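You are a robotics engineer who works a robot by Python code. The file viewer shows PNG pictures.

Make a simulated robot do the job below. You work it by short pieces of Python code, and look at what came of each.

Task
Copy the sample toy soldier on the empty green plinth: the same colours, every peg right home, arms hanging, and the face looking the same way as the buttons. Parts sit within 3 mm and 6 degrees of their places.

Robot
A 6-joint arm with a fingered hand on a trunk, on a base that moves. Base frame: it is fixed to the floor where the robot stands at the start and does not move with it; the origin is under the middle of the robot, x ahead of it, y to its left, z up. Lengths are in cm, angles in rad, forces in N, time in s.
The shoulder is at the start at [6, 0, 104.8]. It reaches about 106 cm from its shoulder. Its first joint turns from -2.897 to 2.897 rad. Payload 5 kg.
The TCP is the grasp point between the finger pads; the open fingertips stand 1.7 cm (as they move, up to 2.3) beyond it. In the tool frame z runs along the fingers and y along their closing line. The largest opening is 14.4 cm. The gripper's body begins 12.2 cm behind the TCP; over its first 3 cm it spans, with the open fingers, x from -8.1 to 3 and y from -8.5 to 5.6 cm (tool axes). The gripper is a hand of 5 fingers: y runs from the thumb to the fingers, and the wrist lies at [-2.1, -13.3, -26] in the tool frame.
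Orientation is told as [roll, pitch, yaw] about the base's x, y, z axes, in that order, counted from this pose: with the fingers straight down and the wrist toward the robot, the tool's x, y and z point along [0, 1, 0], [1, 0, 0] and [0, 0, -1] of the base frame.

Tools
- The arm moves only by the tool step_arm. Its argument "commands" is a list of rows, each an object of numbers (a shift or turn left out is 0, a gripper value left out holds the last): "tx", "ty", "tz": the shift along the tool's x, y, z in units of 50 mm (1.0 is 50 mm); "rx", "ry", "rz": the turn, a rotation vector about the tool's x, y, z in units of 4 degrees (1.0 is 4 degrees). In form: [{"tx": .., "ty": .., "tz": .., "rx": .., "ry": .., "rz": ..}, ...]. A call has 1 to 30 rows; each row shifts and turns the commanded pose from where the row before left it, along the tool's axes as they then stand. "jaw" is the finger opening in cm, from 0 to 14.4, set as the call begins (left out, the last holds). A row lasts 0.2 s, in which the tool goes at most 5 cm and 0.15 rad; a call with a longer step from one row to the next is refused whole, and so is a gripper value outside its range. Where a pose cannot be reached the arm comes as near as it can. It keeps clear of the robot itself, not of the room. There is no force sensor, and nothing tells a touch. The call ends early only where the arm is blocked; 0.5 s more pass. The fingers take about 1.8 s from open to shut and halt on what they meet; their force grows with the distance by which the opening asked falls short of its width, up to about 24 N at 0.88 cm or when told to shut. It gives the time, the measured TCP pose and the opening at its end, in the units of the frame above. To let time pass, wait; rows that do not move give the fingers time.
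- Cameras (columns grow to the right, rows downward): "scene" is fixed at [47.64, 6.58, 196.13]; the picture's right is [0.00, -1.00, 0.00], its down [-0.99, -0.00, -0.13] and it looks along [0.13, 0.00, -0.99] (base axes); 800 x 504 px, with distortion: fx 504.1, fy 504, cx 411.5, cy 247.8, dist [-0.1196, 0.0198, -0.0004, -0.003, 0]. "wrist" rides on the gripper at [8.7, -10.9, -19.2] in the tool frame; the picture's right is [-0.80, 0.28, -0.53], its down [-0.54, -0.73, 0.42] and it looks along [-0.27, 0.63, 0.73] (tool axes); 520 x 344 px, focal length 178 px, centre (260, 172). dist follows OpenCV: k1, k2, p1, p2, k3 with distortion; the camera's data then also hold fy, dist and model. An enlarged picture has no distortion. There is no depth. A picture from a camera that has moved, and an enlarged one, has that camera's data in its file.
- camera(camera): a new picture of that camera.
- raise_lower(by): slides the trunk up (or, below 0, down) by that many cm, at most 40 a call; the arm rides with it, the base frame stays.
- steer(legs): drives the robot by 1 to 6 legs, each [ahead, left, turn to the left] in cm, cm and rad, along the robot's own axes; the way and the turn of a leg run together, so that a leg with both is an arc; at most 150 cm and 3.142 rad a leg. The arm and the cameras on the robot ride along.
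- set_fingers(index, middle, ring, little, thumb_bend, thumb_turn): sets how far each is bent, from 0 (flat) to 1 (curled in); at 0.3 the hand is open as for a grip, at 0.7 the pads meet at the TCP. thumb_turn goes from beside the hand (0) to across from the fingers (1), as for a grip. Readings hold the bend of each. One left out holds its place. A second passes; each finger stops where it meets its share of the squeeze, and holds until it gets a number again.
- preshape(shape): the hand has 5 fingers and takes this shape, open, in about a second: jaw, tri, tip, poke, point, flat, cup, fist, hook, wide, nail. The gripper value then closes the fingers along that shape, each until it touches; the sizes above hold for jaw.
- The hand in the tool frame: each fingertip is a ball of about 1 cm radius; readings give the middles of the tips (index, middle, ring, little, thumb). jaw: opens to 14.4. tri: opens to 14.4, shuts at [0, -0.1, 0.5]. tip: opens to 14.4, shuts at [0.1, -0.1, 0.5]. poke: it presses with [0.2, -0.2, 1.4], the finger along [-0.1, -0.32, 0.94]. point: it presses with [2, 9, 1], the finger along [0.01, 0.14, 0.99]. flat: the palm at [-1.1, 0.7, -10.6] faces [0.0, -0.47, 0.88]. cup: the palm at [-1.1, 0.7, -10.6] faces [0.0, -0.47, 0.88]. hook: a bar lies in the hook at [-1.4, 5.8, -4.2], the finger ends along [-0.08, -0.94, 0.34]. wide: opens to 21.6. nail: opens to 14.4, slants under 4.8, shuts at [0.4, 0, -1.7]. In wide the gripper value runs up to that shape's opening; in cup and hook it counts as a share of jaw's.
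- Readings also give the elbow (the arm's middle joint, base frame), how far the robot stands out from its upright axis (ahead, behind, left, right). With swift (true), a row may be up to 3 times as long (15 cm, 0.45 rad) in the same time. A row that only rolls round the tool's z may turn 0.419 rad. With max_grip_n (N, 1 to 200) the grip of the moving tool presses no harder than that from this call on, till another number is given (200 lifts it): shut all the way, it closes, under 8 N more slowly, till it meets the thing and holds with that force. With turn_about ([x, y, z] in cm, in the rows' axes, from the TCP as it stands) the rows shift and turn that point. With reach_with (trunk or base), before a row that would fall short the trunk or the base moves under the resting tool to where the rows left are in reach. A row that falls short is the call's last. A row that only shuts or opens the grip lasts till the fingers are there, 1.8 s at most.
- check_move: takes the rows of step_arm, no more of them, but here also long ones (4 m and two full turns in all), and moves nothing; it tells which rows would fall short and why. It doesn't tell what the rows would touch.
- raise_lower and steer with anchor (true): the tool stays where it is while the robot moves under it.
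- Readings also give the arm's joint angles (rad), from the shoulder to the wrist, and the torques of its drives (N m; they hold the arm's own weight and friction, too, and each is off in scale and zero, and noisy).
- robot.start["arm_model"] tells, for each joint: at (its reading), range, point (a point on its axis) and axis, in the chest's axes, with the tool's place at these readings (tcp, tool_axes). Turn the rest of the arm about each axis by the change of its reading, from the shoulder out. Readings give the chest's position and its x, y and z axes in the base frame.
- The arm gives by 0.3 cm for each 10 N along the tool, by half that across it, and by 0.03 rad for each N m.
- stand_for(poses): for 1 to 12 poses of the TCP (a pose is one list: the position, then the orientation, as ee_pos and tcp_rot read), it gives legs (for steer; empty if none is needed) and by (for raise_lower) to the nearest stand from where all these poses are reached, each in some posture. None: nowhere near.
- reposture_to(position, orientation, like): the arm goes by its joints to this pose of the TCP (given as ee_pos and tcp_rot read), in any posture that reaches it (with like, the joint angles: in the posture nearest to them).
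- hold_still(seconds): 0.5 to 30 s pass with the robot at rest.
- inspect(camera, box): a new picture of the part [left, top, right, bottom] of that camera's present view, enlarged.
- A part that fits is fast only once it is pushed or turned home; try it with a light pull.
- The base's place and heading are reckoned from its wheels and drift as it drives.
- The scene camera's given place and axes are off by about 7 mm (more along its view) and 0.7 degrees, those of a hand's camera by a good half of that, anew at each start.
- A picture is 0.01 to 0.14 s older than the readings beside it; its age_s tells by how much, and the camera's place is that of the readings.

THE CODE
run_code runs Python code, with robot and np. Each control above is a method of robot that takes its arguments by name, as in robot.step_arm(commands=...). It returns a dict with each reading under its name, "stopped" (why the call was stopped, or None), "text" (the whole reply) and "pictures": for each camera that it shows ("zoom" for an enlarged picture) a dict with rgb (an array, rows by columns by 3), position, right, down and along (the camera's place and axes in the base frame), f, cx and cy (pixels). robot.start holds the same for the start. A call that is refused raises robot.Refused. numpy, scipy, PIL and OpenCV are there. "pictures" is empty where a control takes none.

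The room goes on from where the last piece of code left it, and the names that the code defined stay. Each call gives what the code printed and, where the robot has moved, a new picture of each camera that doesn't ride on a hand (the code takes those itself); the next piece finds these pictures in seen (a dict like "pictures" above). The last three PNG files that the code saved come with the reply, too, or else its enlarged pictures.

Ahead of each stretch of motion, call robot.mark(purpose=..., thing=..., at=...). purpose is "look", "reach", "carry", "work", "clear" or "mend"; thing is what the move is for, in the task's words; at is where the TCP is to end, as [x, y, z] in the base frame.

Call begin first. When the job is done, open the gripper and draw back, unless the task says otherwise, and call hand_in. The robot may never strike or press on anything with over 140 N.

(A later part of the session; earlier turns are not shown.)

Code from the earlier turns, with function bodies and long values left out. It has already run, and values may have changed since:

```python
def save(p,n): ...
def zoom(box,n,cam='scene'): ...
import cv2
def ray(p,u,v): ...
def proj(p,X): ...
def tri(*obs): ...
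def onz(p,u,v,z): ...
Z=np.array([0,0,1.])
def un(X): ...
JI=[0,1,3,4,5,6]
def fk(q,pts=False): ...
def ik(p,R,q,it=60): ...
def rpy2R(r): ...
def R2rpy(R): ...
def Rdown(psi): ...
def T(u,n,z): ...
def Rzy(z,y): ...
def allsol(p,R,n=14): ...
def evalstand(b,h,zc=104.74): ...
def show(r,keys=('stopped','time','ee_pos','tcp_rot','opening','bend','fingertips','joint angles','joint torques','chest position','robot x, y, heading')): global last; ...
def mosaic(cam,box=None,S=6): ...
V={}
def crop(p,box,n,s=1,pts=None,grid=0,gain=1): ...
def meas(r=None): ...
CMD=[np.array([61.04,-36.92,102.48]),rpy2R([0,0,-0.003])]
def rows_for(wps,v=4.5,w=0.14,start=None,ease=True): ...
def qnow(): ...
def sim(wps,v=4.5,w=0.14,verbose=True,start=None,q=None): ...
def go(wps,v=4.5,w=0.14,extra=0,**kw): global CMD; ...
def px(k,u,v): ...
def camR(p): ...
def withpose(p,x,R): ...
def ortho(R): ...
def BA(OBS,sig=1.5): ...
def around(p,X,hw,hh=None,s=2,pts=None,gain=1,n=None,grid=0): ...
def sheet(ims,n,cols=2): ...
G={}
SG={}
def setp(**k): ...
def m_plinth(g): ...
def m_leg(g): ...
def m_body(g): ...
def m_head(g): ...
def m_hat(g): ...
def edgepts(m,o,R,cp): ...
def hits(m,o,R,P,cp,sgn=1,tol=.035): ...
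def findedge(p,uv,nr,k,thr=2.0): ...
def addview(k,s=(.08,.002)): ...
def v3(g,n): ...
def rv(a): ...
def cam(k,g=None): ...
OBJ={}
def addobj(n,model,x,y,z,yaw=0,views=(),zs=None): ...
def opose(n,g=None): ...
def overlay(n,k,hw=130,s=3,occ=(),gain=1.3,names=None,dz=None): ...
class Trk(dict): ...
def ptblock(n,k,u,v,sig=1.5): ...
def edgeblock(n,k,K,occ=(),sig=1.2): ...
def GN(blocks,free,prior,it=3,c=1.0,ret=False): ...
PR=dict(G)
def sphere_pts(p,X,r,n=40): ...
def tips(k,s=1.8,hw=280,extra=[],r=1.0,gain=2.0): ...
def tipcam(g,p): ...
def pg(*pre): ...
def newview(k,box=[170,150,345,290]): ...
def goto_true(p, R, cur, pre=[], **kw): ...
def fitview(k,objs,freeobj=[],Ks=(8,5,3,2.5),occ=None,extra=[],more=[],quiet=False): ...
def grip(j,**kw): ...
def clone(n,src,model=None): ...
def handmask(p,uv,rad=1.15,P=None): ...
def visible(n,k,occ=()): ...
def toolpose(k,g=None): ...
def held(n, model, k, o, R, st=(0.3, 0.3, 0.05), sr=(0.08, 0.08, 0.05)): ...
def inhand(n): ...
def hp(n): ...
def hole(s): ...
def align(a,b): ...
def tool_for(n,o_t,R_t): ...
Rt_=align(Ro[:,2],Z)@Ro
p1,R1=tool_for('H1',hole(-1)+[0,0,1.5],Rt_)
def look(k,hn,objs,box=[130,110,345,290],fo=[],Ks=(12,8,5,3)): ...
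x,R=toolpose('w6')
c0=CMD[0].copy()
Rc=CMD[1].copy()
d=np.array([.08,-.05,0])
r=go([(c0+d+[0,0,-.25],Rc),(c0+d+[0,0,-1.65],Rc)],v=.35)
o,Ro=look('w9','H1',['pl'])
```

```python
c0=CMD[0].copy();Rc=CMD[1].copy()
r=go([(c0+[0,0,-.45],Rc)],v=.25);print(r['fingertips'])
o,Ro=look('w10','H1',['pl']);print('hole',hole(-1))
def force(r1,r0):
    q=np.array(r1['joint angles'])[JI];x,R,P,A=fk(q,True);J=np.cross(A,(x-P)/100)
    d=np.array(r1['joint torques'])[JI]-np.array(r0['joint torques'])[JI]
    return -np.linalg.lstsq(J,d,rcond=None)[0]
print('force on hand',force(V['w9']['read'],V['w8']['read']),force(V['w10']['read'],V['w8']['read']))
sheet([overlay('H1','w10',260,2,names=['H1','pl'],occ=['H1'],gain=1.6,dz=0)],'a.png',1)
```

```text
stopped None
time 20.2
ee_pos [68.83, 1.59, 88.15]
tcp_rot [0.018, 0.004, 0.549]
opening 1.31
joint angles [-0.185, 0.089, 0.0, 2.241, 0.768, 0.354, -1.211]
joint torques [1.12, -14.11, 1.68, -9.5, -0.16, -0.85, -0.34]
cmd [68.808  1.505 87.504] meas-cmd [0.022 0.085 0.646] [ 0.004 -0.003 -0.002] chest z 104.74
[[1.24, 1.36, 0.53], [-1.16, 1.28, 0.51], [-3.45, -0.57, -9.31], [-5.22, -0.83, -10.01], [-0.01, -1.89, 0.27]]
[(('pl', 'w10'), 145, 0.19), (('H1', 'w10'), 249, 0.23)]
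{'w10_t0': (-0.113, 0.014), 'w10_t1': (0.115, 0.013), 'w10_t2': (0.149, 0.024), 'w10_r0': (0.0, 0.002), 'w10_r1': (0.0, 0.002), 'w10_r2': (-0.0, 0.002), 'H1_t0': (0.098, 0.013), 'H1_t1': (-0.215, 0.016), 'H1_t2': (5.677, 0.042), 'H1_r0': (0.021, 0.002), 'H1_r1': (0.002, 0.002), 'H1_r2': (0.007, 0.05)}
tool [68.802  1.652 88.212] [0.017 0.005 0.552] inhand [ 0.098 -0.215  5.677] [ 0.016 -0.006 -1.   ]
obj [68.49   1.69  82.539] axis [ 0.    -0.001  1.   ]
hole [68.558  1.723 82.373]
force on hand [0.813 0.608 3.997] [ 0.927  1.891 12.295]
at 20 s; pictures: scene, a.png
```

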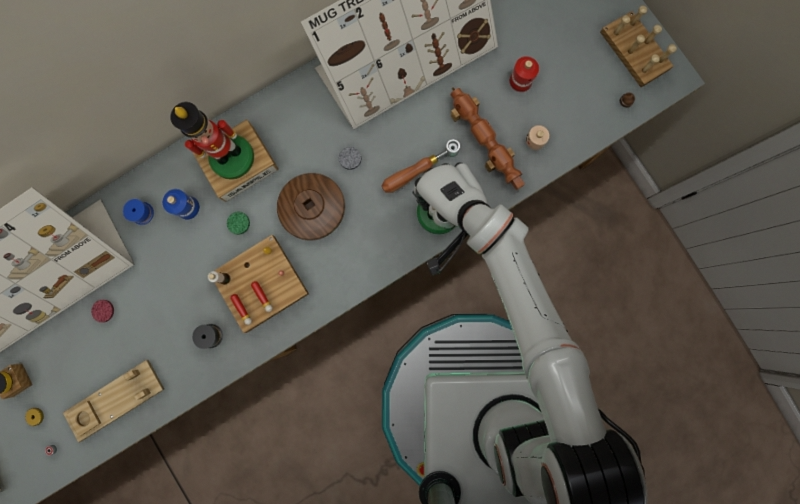

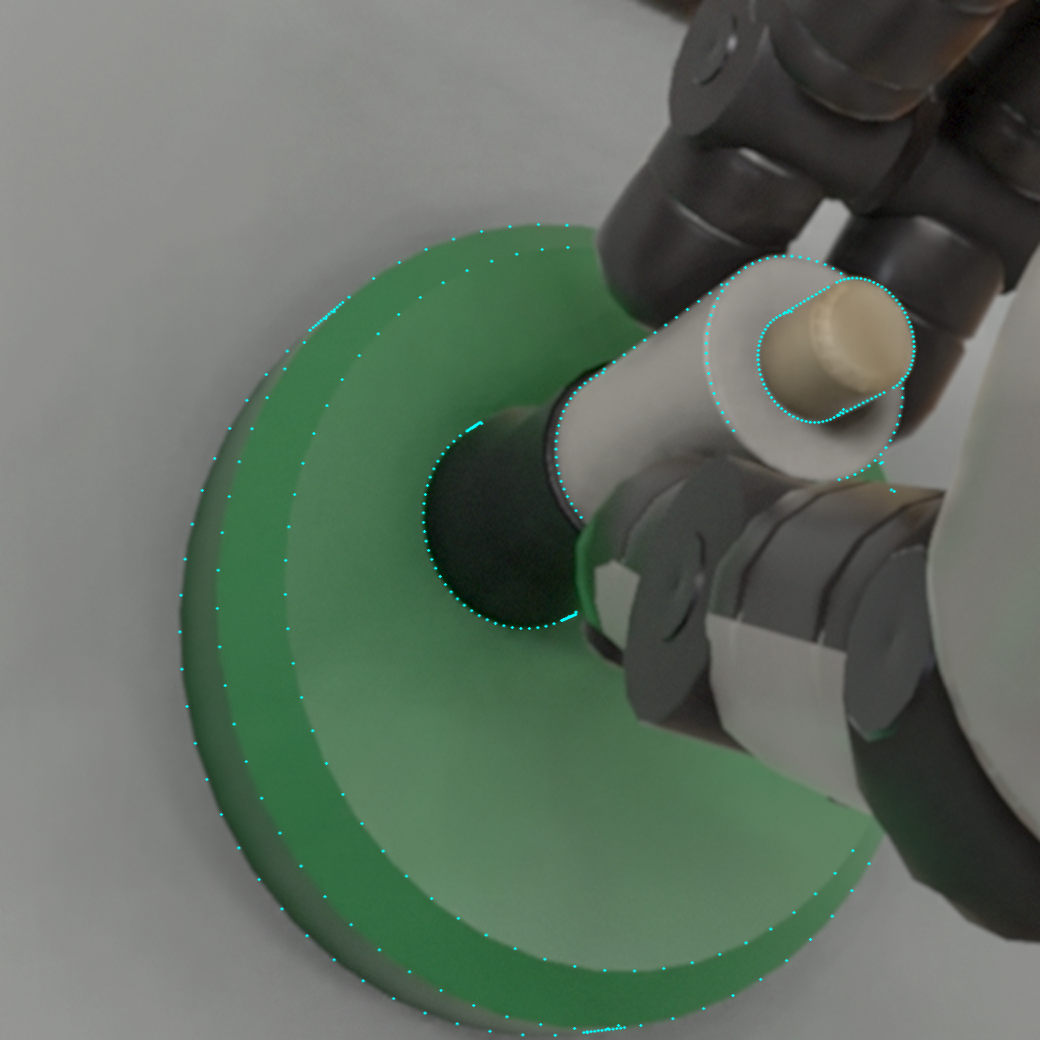

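```python
c0=CMD[0].copy();Rc=CMD[1].copy()
r=go([(c0+[0,0,.95],Rc)],v=.35);print(r['fingertips'])
newview('w11',[100,60,345,290]);OBJ['H1']['k']='w11'
clone('pl2','pl')
fitview('w11',['pl'],occ=['H1'],Ks=(10,6,3))
fitview('w11',['pl','H1'],hp('H1'),occ=['H1'],Ks=(6,4,3,2.5))
x,R=toolpose('w11');print(x,R2rpy(R),opose('H1')[0],opose('H1')[1][:,2])
print('force on hand',force(V['w11']['read'],V['w8']['read']))
newview('tmpv',[100,60,101,61]);
sheet([overlay('H1','w11',330,1.6,names=['H1','pl'],occ=['H1'],gain=1.6,dz=0)],'a.png',1)
```

```text
stopped None
time 21.1
ee_pos [68.7, 1.54, 88.41]
tcp_rot [0.016, 0.006, 0.549]
opening 1.3
joint angles [-0.187, 0.079, 0.0, 2.241, 0.731, 0.361, -1.176]
joint torques [0.22, -20.07, 0.95, -14.67, 0.72, -0.52, -0.06]
cmd [68.808  1.505 88.454] meas-cmd [-0.108  0.035 -0.044] [ 0.002 -0.002 -0.002] chest z 104.7
[[1.24, 1.36, 0.53], [-1.16, 1.28, 0.51], [-3.45, -0.57, -9.31], [-5.22, -0.83, -10.01], [-0.02, -1.89, 0.4]]
[(('pl', 'w11'), 146, 0.2)]
{'w11_t0': (0.03, 0.014), 'w11_t1': (0.166, 0.013), 'w11_t2': (0.058, 0.025), 'w11_r0': (0.0, 0.002), 'w11_r1': (0.0, 0.002), 'w11_r2': (0.0, 0.002)}
[(('pl', 'w11'), 145, 0.19), (('H1', 'w11'), 253, 0.31)]
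{'w11_t0': (0.032, 0.014), 'w11_t1': (0.165, 0.013), 'w11_t2': (0.053, 0.025), 'w11_r0': (0.0, 0.002), 'w11_r1': (0.0, 0.002), 'w11_r2': (0.0, 0.002), 'H1_t0': (0.073, 0.013), 'H1_t1': (-0.177, 0.016), 'H1_t2': (5.732, 0.042), 'H1_r0': (0.013, 0.002), 'H1_r1': (0.001, 0.002), 'H1_r2': (0.007, 0.05)}
[68.726  1.669 88.564] [0.016 0.005 0.549] [68.465  1.702 82.835] [-0.008 -0.004  1.   ]
force on hand [1.326 0.059 0.542]
at 21 s; pictures: scene, a.png
```

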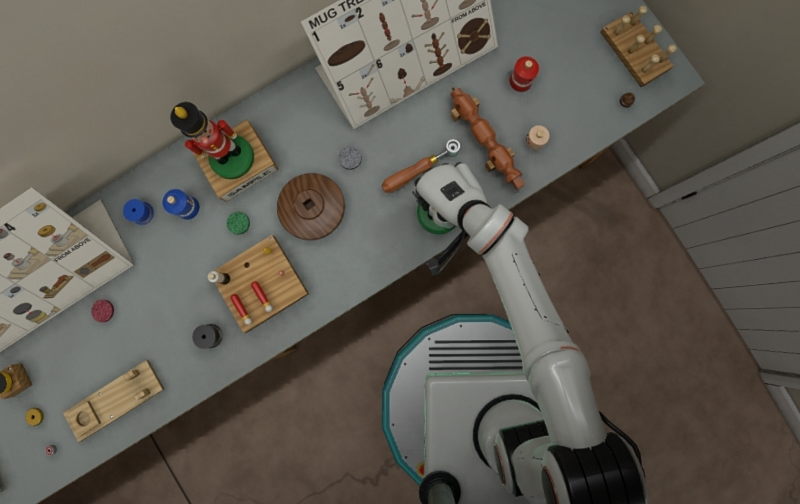

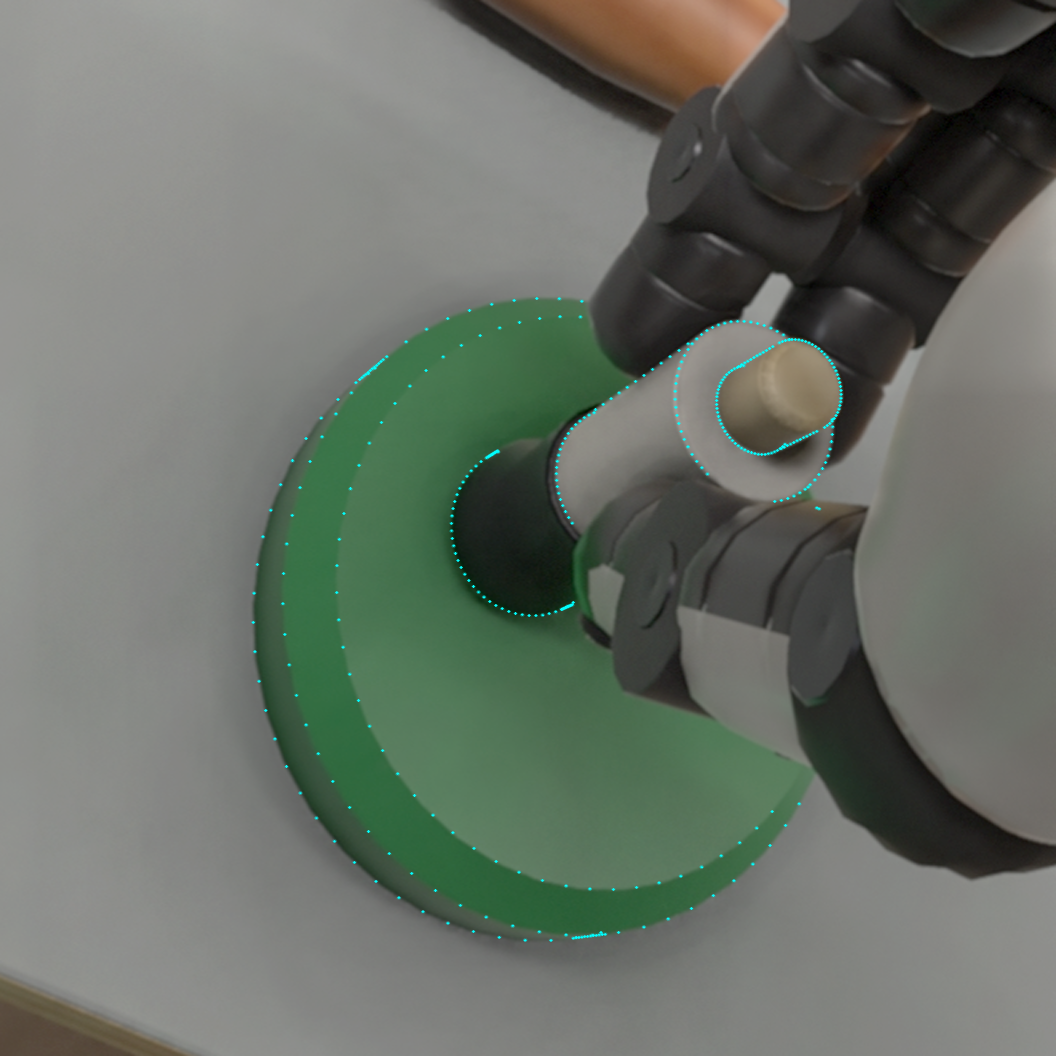

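```python
def newscene(k,box=[395,175,480,245]):
    V[k]=mosaic('scene',box);return V[k]
newscene('s1')
clone('pl2','pl')
def fitscene(k,objs,fr,Ks=(5,3,2.5),occ=(),more=[],quiet=False):
    for K in Ks:
        EB=[b for b in[edgeblock(n,k,K,occ) for n in objs]+[edgeblock(n,k2,K,occ) for n,k2 in more] if b]
        sd=GN(EB,fr,PR,it=3,c=max(.5,K/5))
    if not quiet:
        print([(b.name,len(b(G)),round(float(np.median(np.abs(b(G)))*b.sig),2)) for b in EB])
        print({k:(round(float(G[k]),3),round(float(sd[k]),3)) for k in fr})
fitscene('s1',['pl2'],['pl2_x','pl2_y']);pg('pl_x','pl_y')
a=overlay('pl2','s1',170,2.3);b=around(cam('s'),opose('pl')[0]+[0,0,1.2],170,s=2.3,gain=1.3)
sheet([a,b],'a.png')
sheet([around(cam(k),hole(-1),110,s=3.5,gain=2.2) for k in('w9','w10','w11','w8')],'b.png')
```

```text
[(('pl2', 's1'), 153, 0.27)]
{'pl2_x': (69.353, 0.007), 'pl2_y': (0.198, 0.007)}
{'pl_x': 69.4, 'pl_y': 0.247}
at 21 s; pictures: a.png, b.png
```

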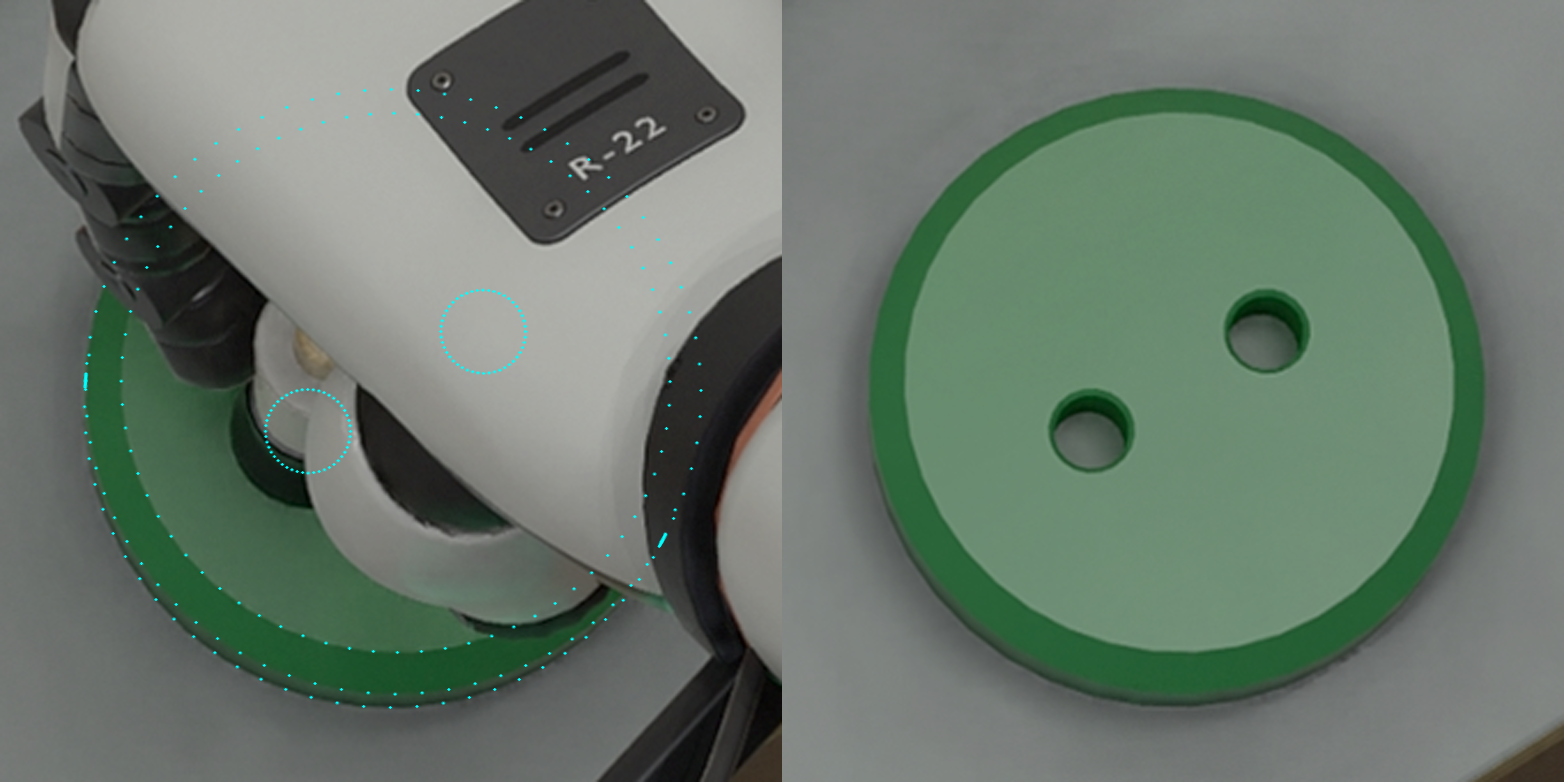

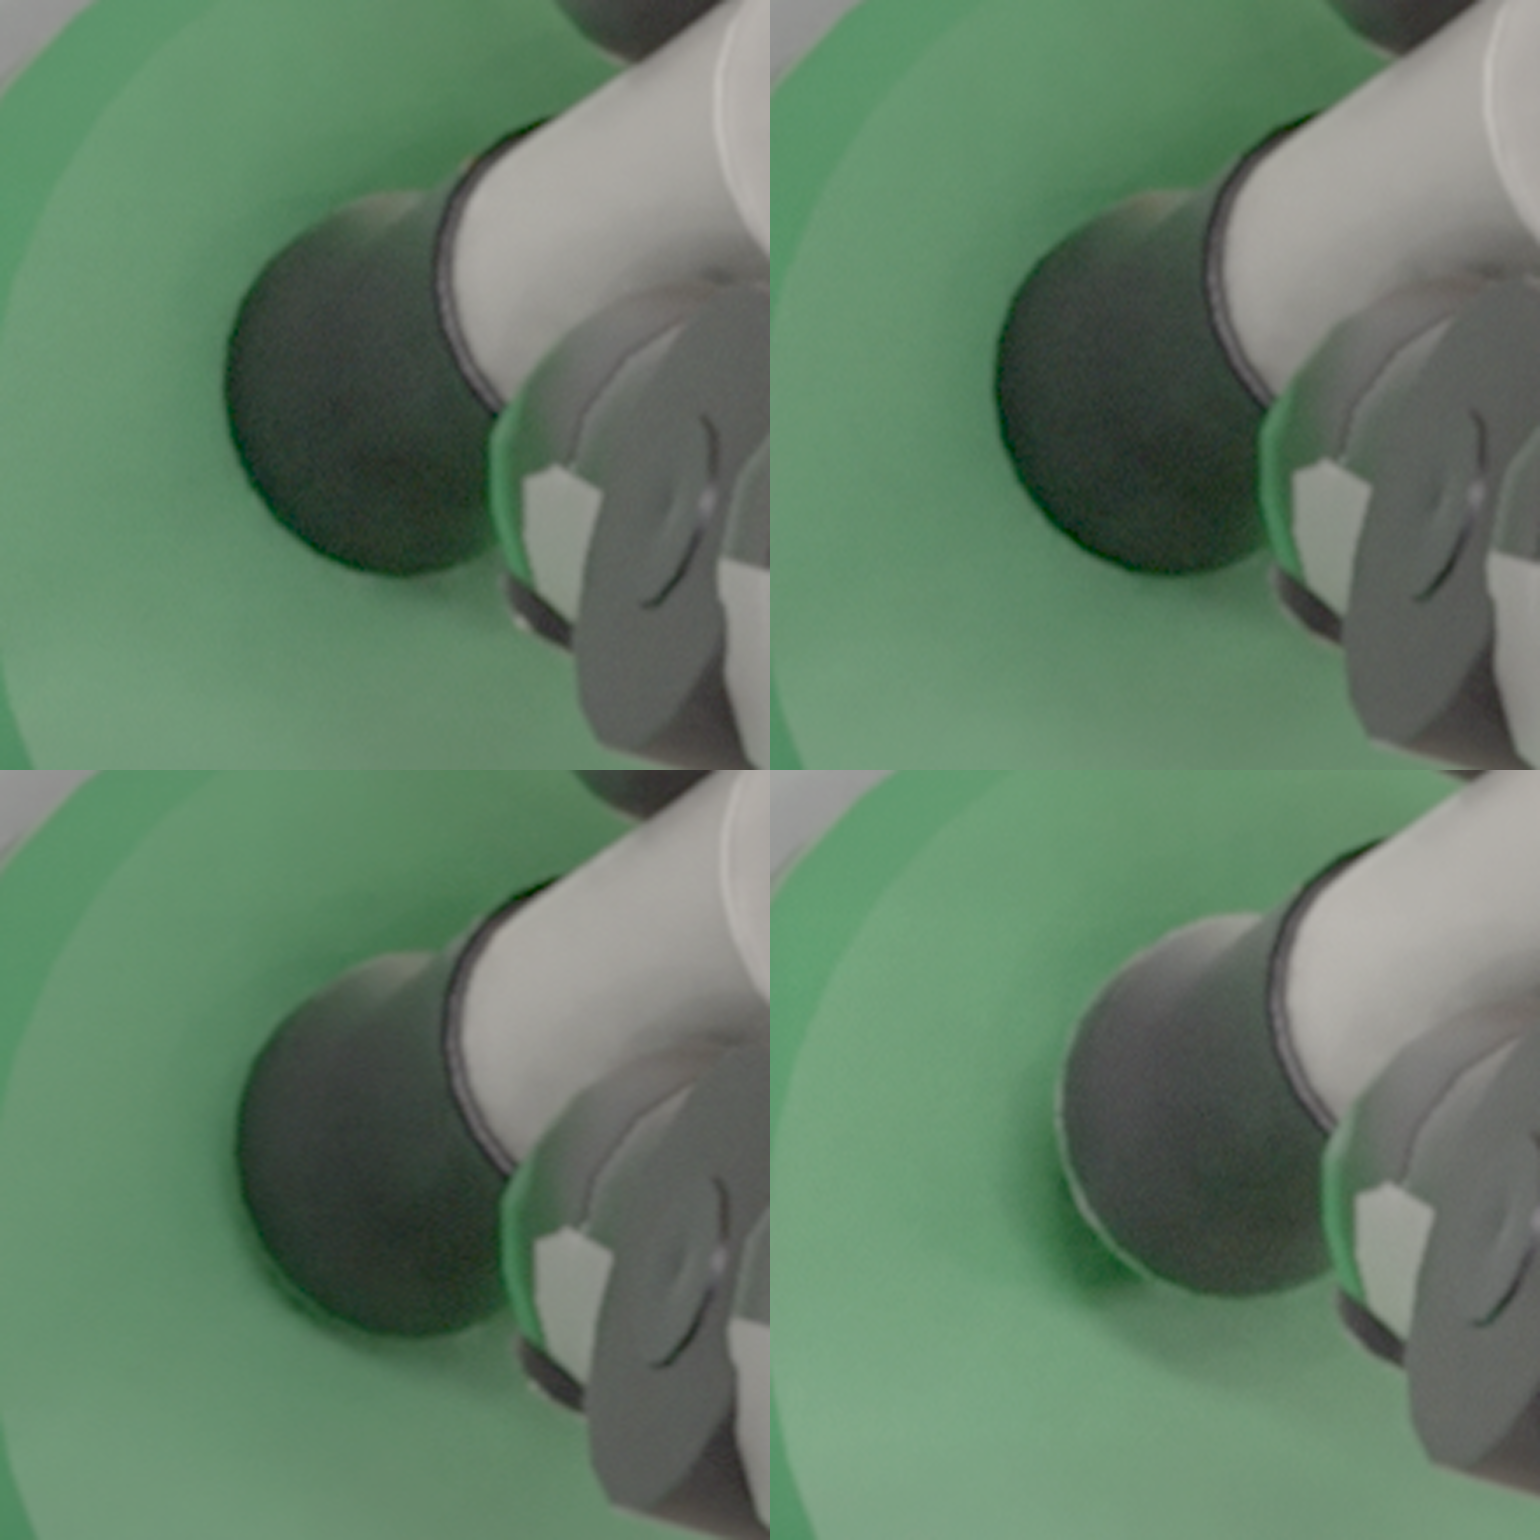

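```python
c0=CMD[0].copy();Rc=CMD[1].copy()
b=np.array([c0[0]+.03,c0[1]-.01,0])
r=go([(b+[0,0,89.6],Rc),(b+[0,0,88.2],Rc),(b+[0,0,87.5],Rc),(b+[0,0,86.7],Rc)],v=.6,extra=2);print(r['fingertips'])
G['pl_x']=69.37;G['pl_y']=.22
o,Ro=look('w12','H1',['pl']);print('hole',hole(-1))
print('force on hand',force(V['w12']['read'],V['w8']['read']))
sheet([overlay('H1','w12',260,2,names=['H1','pl'],occ=['H1'],gain=1.6,dz=0)],'a.png',1)
```

```text
stopped None
time 23.5
ee_pos [68.88, 1.45, 87.39]
tcp_rot [0.016, 0.001, 0.549]
opening 1.28
joint angles [-0.183, 0.105, 0.0, 2.248, 0.831, 0.337, -1.271]
joint torques [-1.14, -14.64, 1.25, -9.31, 0.05, -0.1, -0.08]
cmd [68.838  1.495 86.7  ] meas-cmd [ 0.042 -0.045  0.69 ] [ 0.004 -0.006 -0.002] chest z 104.68
[[1.33, 1.51, 0.48], [-1.35, 0.82, 0.3], [-3.45, -0.57, -9.31], [-5.22, -0.83, -10.01], [-0.22, -1.93, 0.33]]
[(('pl', 'w12'), 141, 0.19), (('H1', 'w12'), 122, 0.85)]
{'w12_t0': (-0.04, 0.013), 'w12_t1': (-0.016, 0.011), 'w12_t2': (0.036, 0.025), 'w12_r0': (-0.0, 0.002), 'w12_r1': (0.0, 0.002), 'w12_r2': (-0.0, 0.002), 'H1_t0': (0.085, 0.027), 'H1_t1': (0.079, 0.043), 'H1_t2': (5.603, 0.101), 'H1_r0': (-0.02, 0.006), 'H1_r1': (-0.002, 0.006), 'H1_r2': (0.007, 0.05)}
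tool [68.881  1.54  87.445] [0.016 0.002 0.55 ] inhand [0.085 0.079 5.603] [ 0.02  -0.047 -0.999]
obj [68.846  1.725 81.844] axis [-0.041 -0.02   0.999]
hole [68.527  1.695 82.373]
force on hand [ 3.223 -1.668 10.818]
at 24 s; pictures: scene, a.png
```

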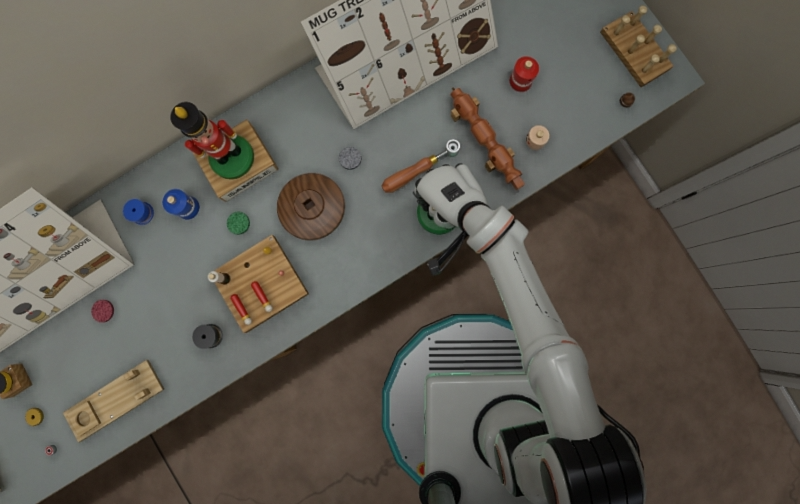

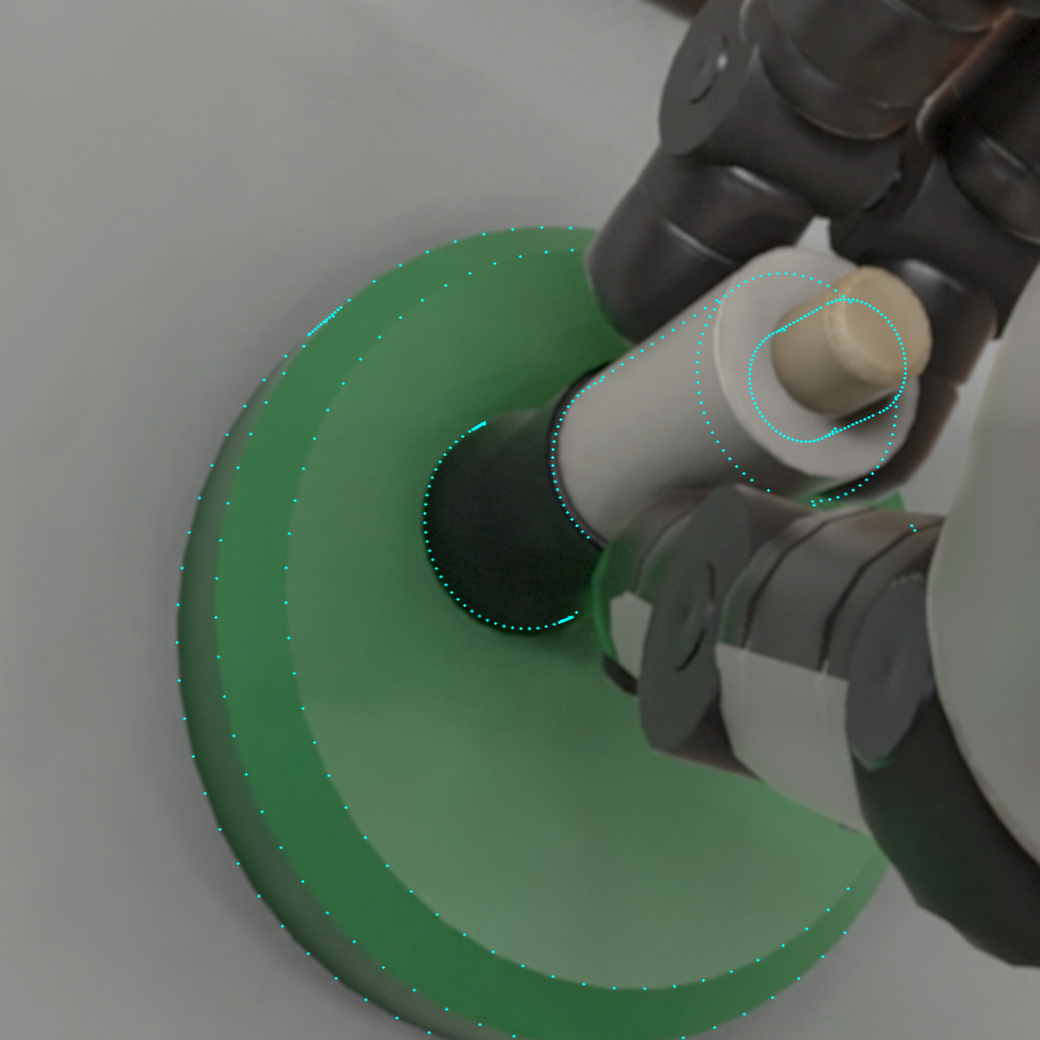

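```python
x,R=toolpose('w12');held('H1',m_leg,'w12',R.T@(hole(-1)-x),R.T@np.eye(3),st=(.3,.3,.3))
fitview('w12',['pl','H1'],hp('H1'),occ=['H1'],Ks=(8,5,3,2.5));o,Ro=opose('H1');print(o,Ro[:,2],hole(-1))
sheet([overlay('H1','w12',260,2,names=['H1','pl'],occ=['H1'],gain=1.6,dz=0)],'a.png',1)
# compare with the leg standing on the board (same view distance): gap by forcing the axis through the hole
for k in('w9','w10','w11','w12'):
    clone('tmp','legR');OBJ['tmp']['z']=lambda g:g['zt']+g['p_h']
    if k!='w12':G['pl_x'],G['pl_y']=69.4,.247
    else:G['pl_x'],G['pl_y']=69.37,.22
    h=hole(-1);G['tmp_x'],G['tmp_y']=h[:2];SG['tmp_dz']=1;G['tmp_dz']=.3 if k=='w11' else 0
    fitview(k,['pl','tmp'],['tmp_dz','tmp_tx','tmp_ty'],occ=['tmp'],Ks=(8,5,3,2.5),quiet=True);print(k,G['tmp_dz'],G['tmp_tx'],G['tmp_ty'])
```

```text
[(('pl', 'w12'), 141, 0.19), (('H1', 'w12'), 264, 0.28)]
{'w12_t0': (-0.04, 0.013), 'w12_t1': (-0.016, 0.011), 'w12_t2': (0.036, 0.025), 'w12_r0': (-0.0, 0.002), 'w12_r1': (0.0, 0.002), 'w12_r2': (-0.0, 0.002), 'H1_t0': (0.315, 0.011), 'H1_t1': (-0.305, 0.014), 'H1_t2': (4.884, 0.035), 'H1_r0': (-0.0, 0.002), 'H1_r1': (-0.001, 0.001), 'H1_r2': (0.0, 0.05)}
[68.406  1.711 82.568] [-0.001  0.001  1.   ] [68.527  1.695 82.373]
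w9 0.05542774132836659 0.014575943566216094 0.002937328036422416
w10 0.03850317728891171 0.004053066683064926 0.0062417721993345155
w11 0.28255749259861873 0.00553019404231119 -0.0013079615961994865
w12 -0.06522320377015399 -0.00018381784297027254 0.008005499911743994
at 24 s; pictures: a.png
```

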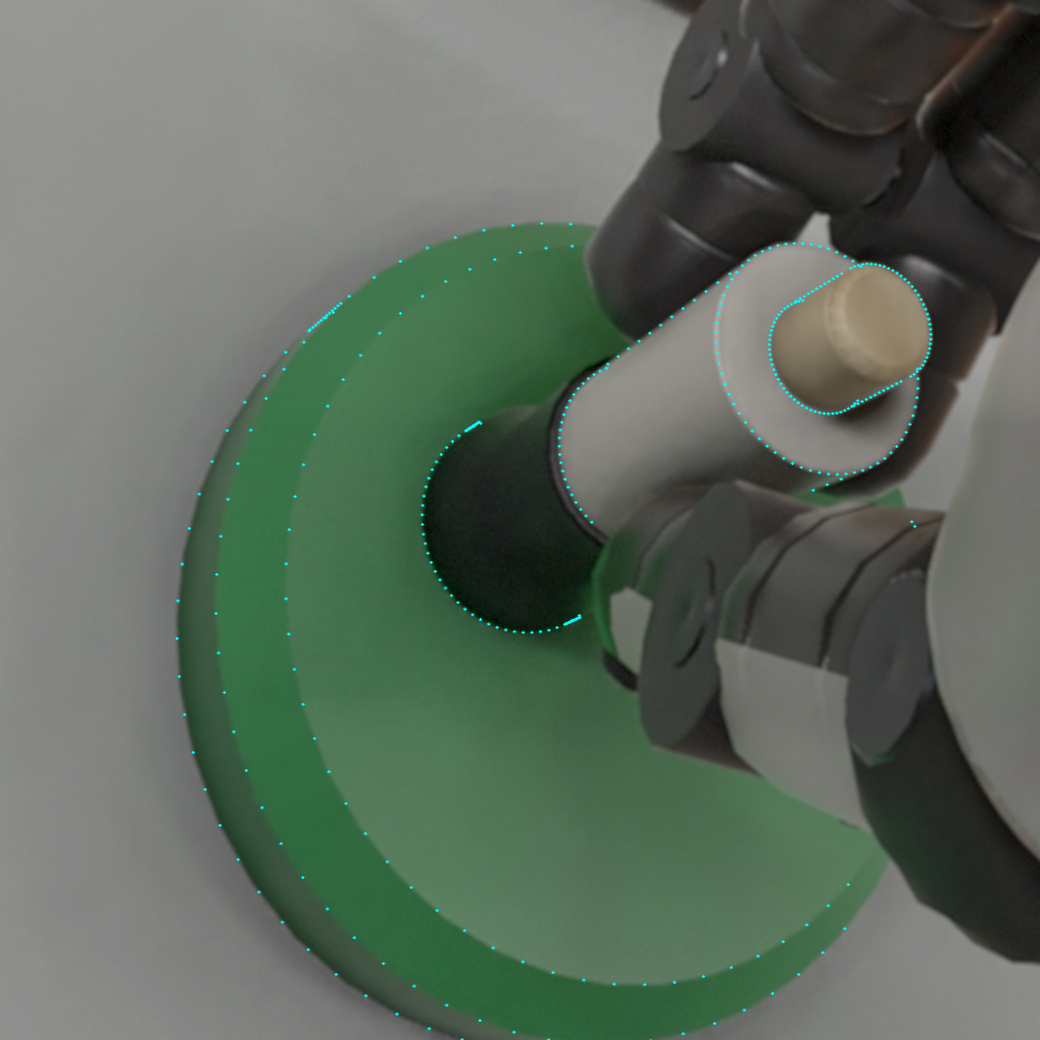

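```python
robot.mark(purpose='clear',thing='first leg',at=[68.8,1.5,95])
c0=CMD[0].copy();Rc=CMD[1].copy()
r=go([(c0+[0,0,.3],Rc),(c0+[0,0,.55],Rc),(c0+[0,0,.56],Rc),(c0+[0,0,.57],Rc)],jaw=4.6)
Rg=Rdown(28)
o=opose('legL')[0];pgr=np.array([o[0],o[1],88.7])-Rg@np.array([0.1,-0.13,0])
robot.mark(purpose='reach',thing='second leg',at=pgr.tolist())
off=np.array([0.04,-0.08,-0.05]);Roff=rv([0,-.004,0])
wps=[(c0+[0,0,3],Rc),(c0+[0,0,7],Rc),(c0+[-1,3,9],Rc),(pgr+off+[1,-3,7],Roff@Rg),(pgr+off+[0,0,4.5],Roff@Rg),(pgr+off+[0,0,1.5],Roff@Rg)]
sim(wps)
r=go(wps)
newview('w13',[100,110,345,300])
fitview('w13',['legL'],Ks=(12,8,5,3))
x,R=toolpose('w13');print(x,R2rpy(R),'leg in tool',R.T@(opose('legL')[0]-x))
sheet([overlay('legL','w13',330,1.6,gain=1.6)],'a.png',1)
```

```text
stopped None
time 24.8
ee_pos [68.73, 1.54, 87.41]
tcp_rot [0.016, 0.007, 0.55]
opening 4.24
joint angles [-0.187, 0.101, 0.0, 2.248, 0.801, 0.342, -1.241]
joint torques [-0.41, -19.99, 1.03, -14.86, 0.49, -0.5, 0.05]
cmd [68.838  1.495 87.27 ] meas-cmd [-0.108  0.045  0.14 ] [ 0.001 -0.001 -0.001] chest z 104.73
rows 15 max err 0.00 max dq 0.27 min|q5| 0.39 end [-1.184  0.58   1.486 -0.879  0.771  0.948]
stopped None
time 29.0
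ee_pos [53.79, 49.38, 90.43]
tcp_rot [-0.002, 0.001, 0.491]
opening 4.62
joint angles [-1.183, 0.569, 0.0, 1.494, -0.871, 0.773, 0.939]
joint torques [-0.13, -33.56, 1.56, -17.35, -1.53, -1.22, 0.02]
cmd [53.899 49.397 90.15 ] meas-cmd [-0.109 -0.017  0.28 ] [-0.002  0.004  0.002] chest z 104.68
[(('legL', 'w13'), 291, 0.27)]
{'w13_t0': (-0.081, 0.022), 'w13_t1': (-0.018, 0.005), 'w13_t2': (-0.028, 0.031), 'w13_r0': (-0.0, 0.001), 'w13_r1': (-0.001, 0.001), 'w13_r2': (0.0, 0.002)}
[53.75  49.482 90.404] [-0.002  0.     0.493] leg in tool [ 0.057 -0.033  7.614]
at 29 s; pictures: scene, a.png
```

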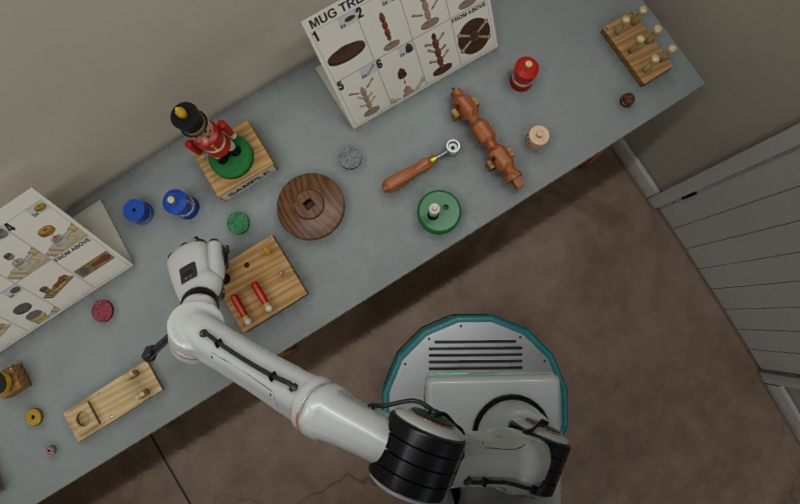

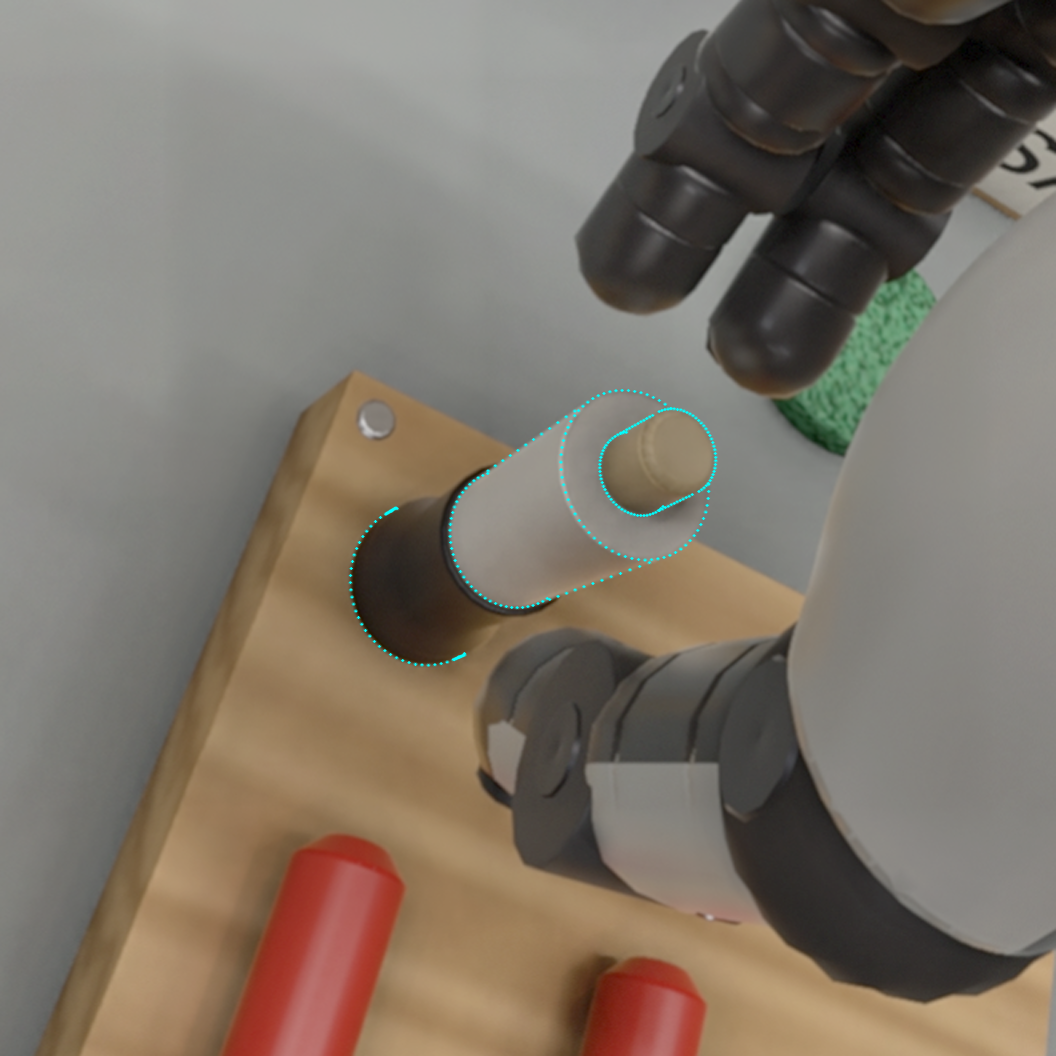

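```python
newscene('s2')
def onplinth(n,model,s):
    def pose(g):
        o,R=opose('pl',g);return o+R@np.array([s*g['p_d']+g[n+'_x'],g[n+'_y'],g['p_h']+g[n+'_dz']]),rv([g[n+'_tx'],g[n+'_ty'],0])@R
    OBJ[n]=dict(m=model,pose=pose,views=[])
    for a,sg in(('_x',.03),('_y',.03),('_dz',.1),('_tx',.02),('_ty',.02)):G[n+a]=PR[n+a]=0.;SG[n+a]=sg
onplinth('L1',m_leg,-1)
fitscene('s2',['pl','L1'],['pl_x','pl_y','pl_a','L1_x','L1_y','L1_tx','L1_ty'],occ=['L1'])
im1=overlay('pl','s2',170,2.3,names=['pl','L1'],occ=['L1'])
r=goto_true(pgr,Rg,toolpose('w13'),v=1.0)
r=grip(0)
newview('w14');x,R=toolpose('w14');o,Ro=opose('legL');held('H2',m_leg,'w14',R.T@(o-x),R.T@Ro,st=(.3,.3,.2))
fitview('w14',['H2'],hp('H2'));print(inhand('H2'))
robot.mark(purpose='carry',thing='second leg',at=(hole(1)+[0,0,6]).tolist())
c0=CMD[0].copy();Rc=CMD[1].copy();R2=rv([0,-.003,0])@Rdown(25);tg=hole(1)+[0.1,-.2,0]
wps=[(c0+[0,0,1],Rc),(c0+[0,0,3],Rc),(c0+[.5,-2,6.5],Rc),(tg+[-1.5,4.5,17],R2),(tg+[0,0,16.5],R2),(tg+[0,0,12.5],R2),(tg+[0,0,9.5],R2),(tg+[0,0,8.6],R2)]
sim(wps)
r=go(wps);print(r['fingertips'])
o,Ro=look('w15','H2',['pl','L1']);print('peg tip',o-1.2*Ro[:,2],'hole',hole(1))
sheet([im1,overlay('H2','w15',260,1.5,names=['H2','pl','L1'],occ=['H2','L1'],gain=1.6,dz=0)],'a.png',2)
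```

```text
[(('pl', 's2'), 250, 0.17), (('L1', 's2'), 307, 0.27)]
{'pl_x': (69.33, 0.005), 'pl_y': (0.191, 0.004), 'pl_a': (-1.041, 0.006), 'L1_x': (-0.019, 0.009), 'L1_y': (-0.005, 0.015), 'L1_tx': (0.0, 0.001), 'L1_ty': (0.002, 0.002)}
stopped None
time 29.8
ee_pos [53.9, 49.36, 88.58]
tcp_rot [-0.001, 0.001, 0.491]
opening 4.62
joint angles [-1.18, 0.586, 0.0, 1.511, -0.89, 0.738, 0.984]
joint torques [0.03, -34.47, 1.21, -16.17, -1.51, -1.2, 0.11]
cmd [54.008 49.392 88.446] meas-cmd [-0.108 -0.032  0.134] [-0.003  0.004  0.006] chest z 104.68
stopped None
time 31.5
ee_pos [53.93, 49.35, 88.61]
tcp_rot [-0.002, 0.0, 0.481]
opening 1.46
bend [0.64, 0.68, 0.96, 0.97, 0.66, 1.0]
fingertips [[1.21, 2.13, 0.5], [-1.13, 1.54, 0.5], [-3.57, -1.02, -8.06], [-5.13, -1.14, -8.88], [-0.06, -1.58, 0.38]]
joint torques [-0.61, -33.5, 1.65, -16.91, -1.55, -1.06, 0.07]
[(('H2', 'w14'), 141, 0.34)]
{'w14_t0': (0.0, 0.08), 'w14_t1': (0.0, 0.08), 'w14_t2': (0.0, 0.08), 'w14_r0': (-0.0, 0.002), 'w14_r1': (-0.0, 0.002), 'w14_r2': (0.0, 0.002), 'H2_t0': (0.32, 0.02), 'H2_t1': (-0.056, 0.027), 'H2_t2': (5.641, 0.071), 'H2_r0': (-0.021, 0.003), 'H2_r1': (-0.012, 0.002), 'H2_r2': (-0.0, 0.05)}
(array([ 0.32 , -0.056,  5.641]), array([[-0.464,  0.886,  0.011],
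       [ 0.886,  0.464, -0.024],
       [-0.026, -0.001, -1.   ]]))
rows 19 max err 0.00 max dq 0.21 min|q5| 0.36 end [-0.15   0.038  2.218  0.511  0.356 -0.903]
stopped None
time 36.5
ee_pos [70.16, -1.62, 91.12]
tcp_rot [-0.004, 0.001, 0.44]
opening 1.33
joint angles [-0.147, 0.031, 0.0, 2.222, 0.51, 0.361, -0.908]
joint torques [-0.21, -19.38, 1.57, -16.45, 0.42, -1.28, 0.08]
cmd [70.289 -1.475 90.973] meas-cmd [-0.129 -0.145  0.147] [-0.004  0.002  0.004] chest z 104.72
[[1.37, 2.16, 0.62], [-1.36, 1.09, 0.41], [-3.6, -0.55, -9.28], [-5.2, -0.8, -10.03], [-0.05, -1.3, 0.29]]
[(('pl', 'w15'), 191, 0.26), (('L1', 'w15'), 290, 0.25), (('H2', 'w15'), 150, 0.43)]
{'w15_t0': (0.062, 0.011), 'w15_t1': (0.034, 0.005), 'w15_t2': (0.078, 0.017), 'w15_r0': (0.0, 0.001), 'w15_r1': (-0.001, 0.001), 'w15_r2': (-0.001, 0.002), 'H2_t0': (0.175, 0.022), 'H2_t1': (0.153, 0.028), 'H2_t2': (5.93, 0.075), 'H2_r0': (-0.036, 0.003), 'H2_r1': (-0.022, 0.003), 'H2_r2': (0.0, 0.05)}
tool [70.231 -1.514 91.105] [-0.003 -0.001  0.44 ] inhand [0.175 0.153 5.93 ] [ 0.021 -0.039 -0.999]
obj [70.311 -1.304 85.175] axis [-0.047  0.005  0.999]
peg tip [70.367 -1.309 83.976] hole [70.189 -1.275 82.373]
at 37 s; pictures: scene, a.png
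```

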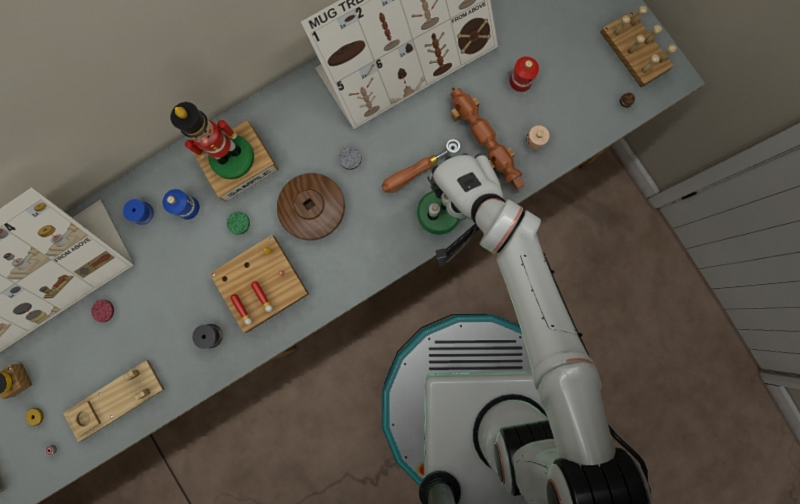

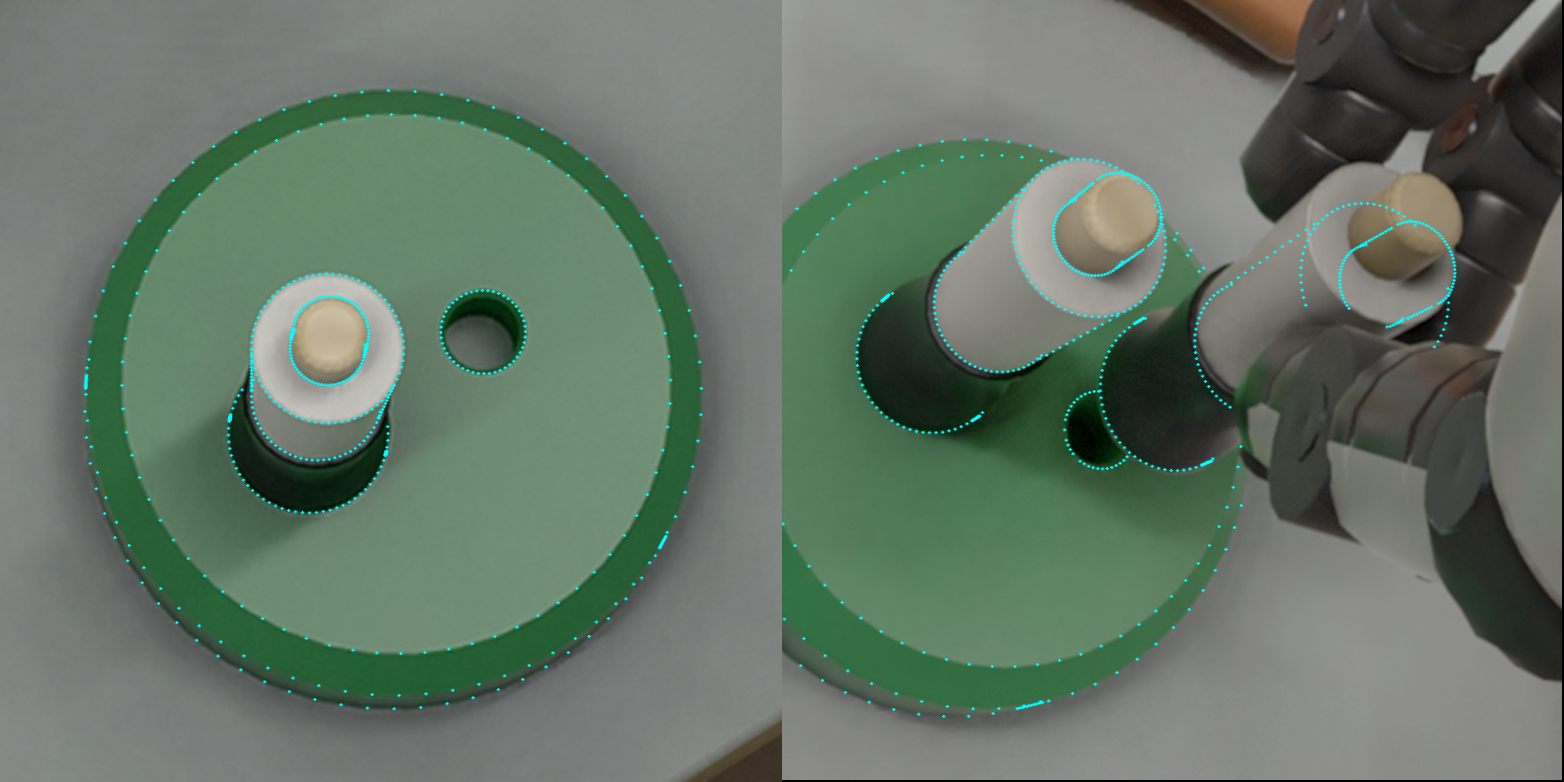

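```python
def gradimg(p):
    if 'gx' not in p:
        im=cv2.GaussianBlur(p['rgb'].astype(np.float32),(0,0),2.0)
        p['gx']=cv2.Sobel(im,cv2.CV_32F,1,0,ksize=3)/8;p['gy']=cv2.Sobel(im,cv2.CV_32F,0,1,ksize=3)/8
    return p['gx'],p['gy']
def search(n,k,sp,N=1500,occ=(),seed=0):
    gx,gy=gradimg(V[k]);p,uv,nr,ok=visible(n,k,occ);i=np.where(ok)[0];nr=nr[i];keys=list(sp);x0=np.array([G[a] for a in keys]);s=np.array([sp[a] for a in keys])
    H,W=gx.shape[:2];rg=np.random.default_rng(seed)
    def sc(x):
        for a,v in zip(keys,x):G[a]=v
        p=cam(k);uv=np.clip(np.round(proj(p,edgepts(OBJ[n]['m'](G),*opose(n),p['position'])[0][i])).astype(int),0,[W-1,H-1])
        g=np.linalg.norm(gx[uv[:,1],uv[:,0]]*nr[:,:1]+gy[uv[:,1],uv[:,0]]*nr[:,1:],axis=1);return np.sqrt(np.minimum(g,8)).mean()
    X=x0+s*rg.uniform(-1,1,(N,len(keys)));S=np.array([sc(x) for x in X])
    for f in(.25,.12,.06,.03):
        b=X[np.argsort(-S)[:15]];X=np.vstack([b,np.repeat(b,N//45,0)+f*s*rg.normal(size=(15*(N//45),len(keys)))]);S=np.array([sc(x) for x in X])
    print('search',sc(X[S.argmax()]),X[S.argmax()])
    for a in keys:PR[a]=G[a]
    V[k].pop('gx');V[k].pop('gy')
G['H2_t2']=PR['H2_t2']=5.7
search('H2','w15',{'H2_t0':.5,'H2_t1':.5,'H2_r0':.12,'H2_r1':.12},occ=['L1'])
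fitview('w15',['pl','L1','H2'],hp('H2'),occ=['H2','L1'],Ks=(6,4,3,2.5));o,Ro=opose('H2');print(inhand('H2'),o,Ro[:,2],'peg tip',o-1.2*Ro[:,2],'hole',hole(1))
sheet([overlay('H2','w15',260,2,names=['H2','pl','L1'],occ=['H2','L1'],gain=1.6,dz=0)],'a.png',1)
```

```text
search 2.5239544756731966 [ 0.249  0.021  0.058 -0.043]
[(('pl', 'w15'), 190, 0.26), (('L1', 'w15'), 290, 0.25), (('H2', 'w15'), 261, 0.34)]
{'w15_t0': (0.062, 0.011), 'w15_t1': (0.034, 0.005), 'w15_t2': (0.078, 0.017), 'w15_r0': (0.0, 0.001), 'w15_r1': (-0.001, 0.001), 'w15_r2': (-0.001, 0.002), 'H2_t0': (0.285, 0.012), 'H2_t1': (-0.045, 0.016), 'H2_t2': (5.551, 0.038), 'H2_r0': (0.054, 0.002), 'H2_r1': (-0.047, 0.002), 'H2_r2': (-0.0, 0.05)}
(array([ 0.285, -0.045,  5.551]), array([[-0.464,  0.884,  0.045],
       [ 0.885,  0.462,  0.051],
       [ 0.024,  0.064, -0.998]])) [70.083 -1.288 85.553] [0.024 0.065 0.998] peg tip [70.055 -1.366 84.356] hole [70.189 -1.275 82.373]
at 37 s; pictures: a.png
```

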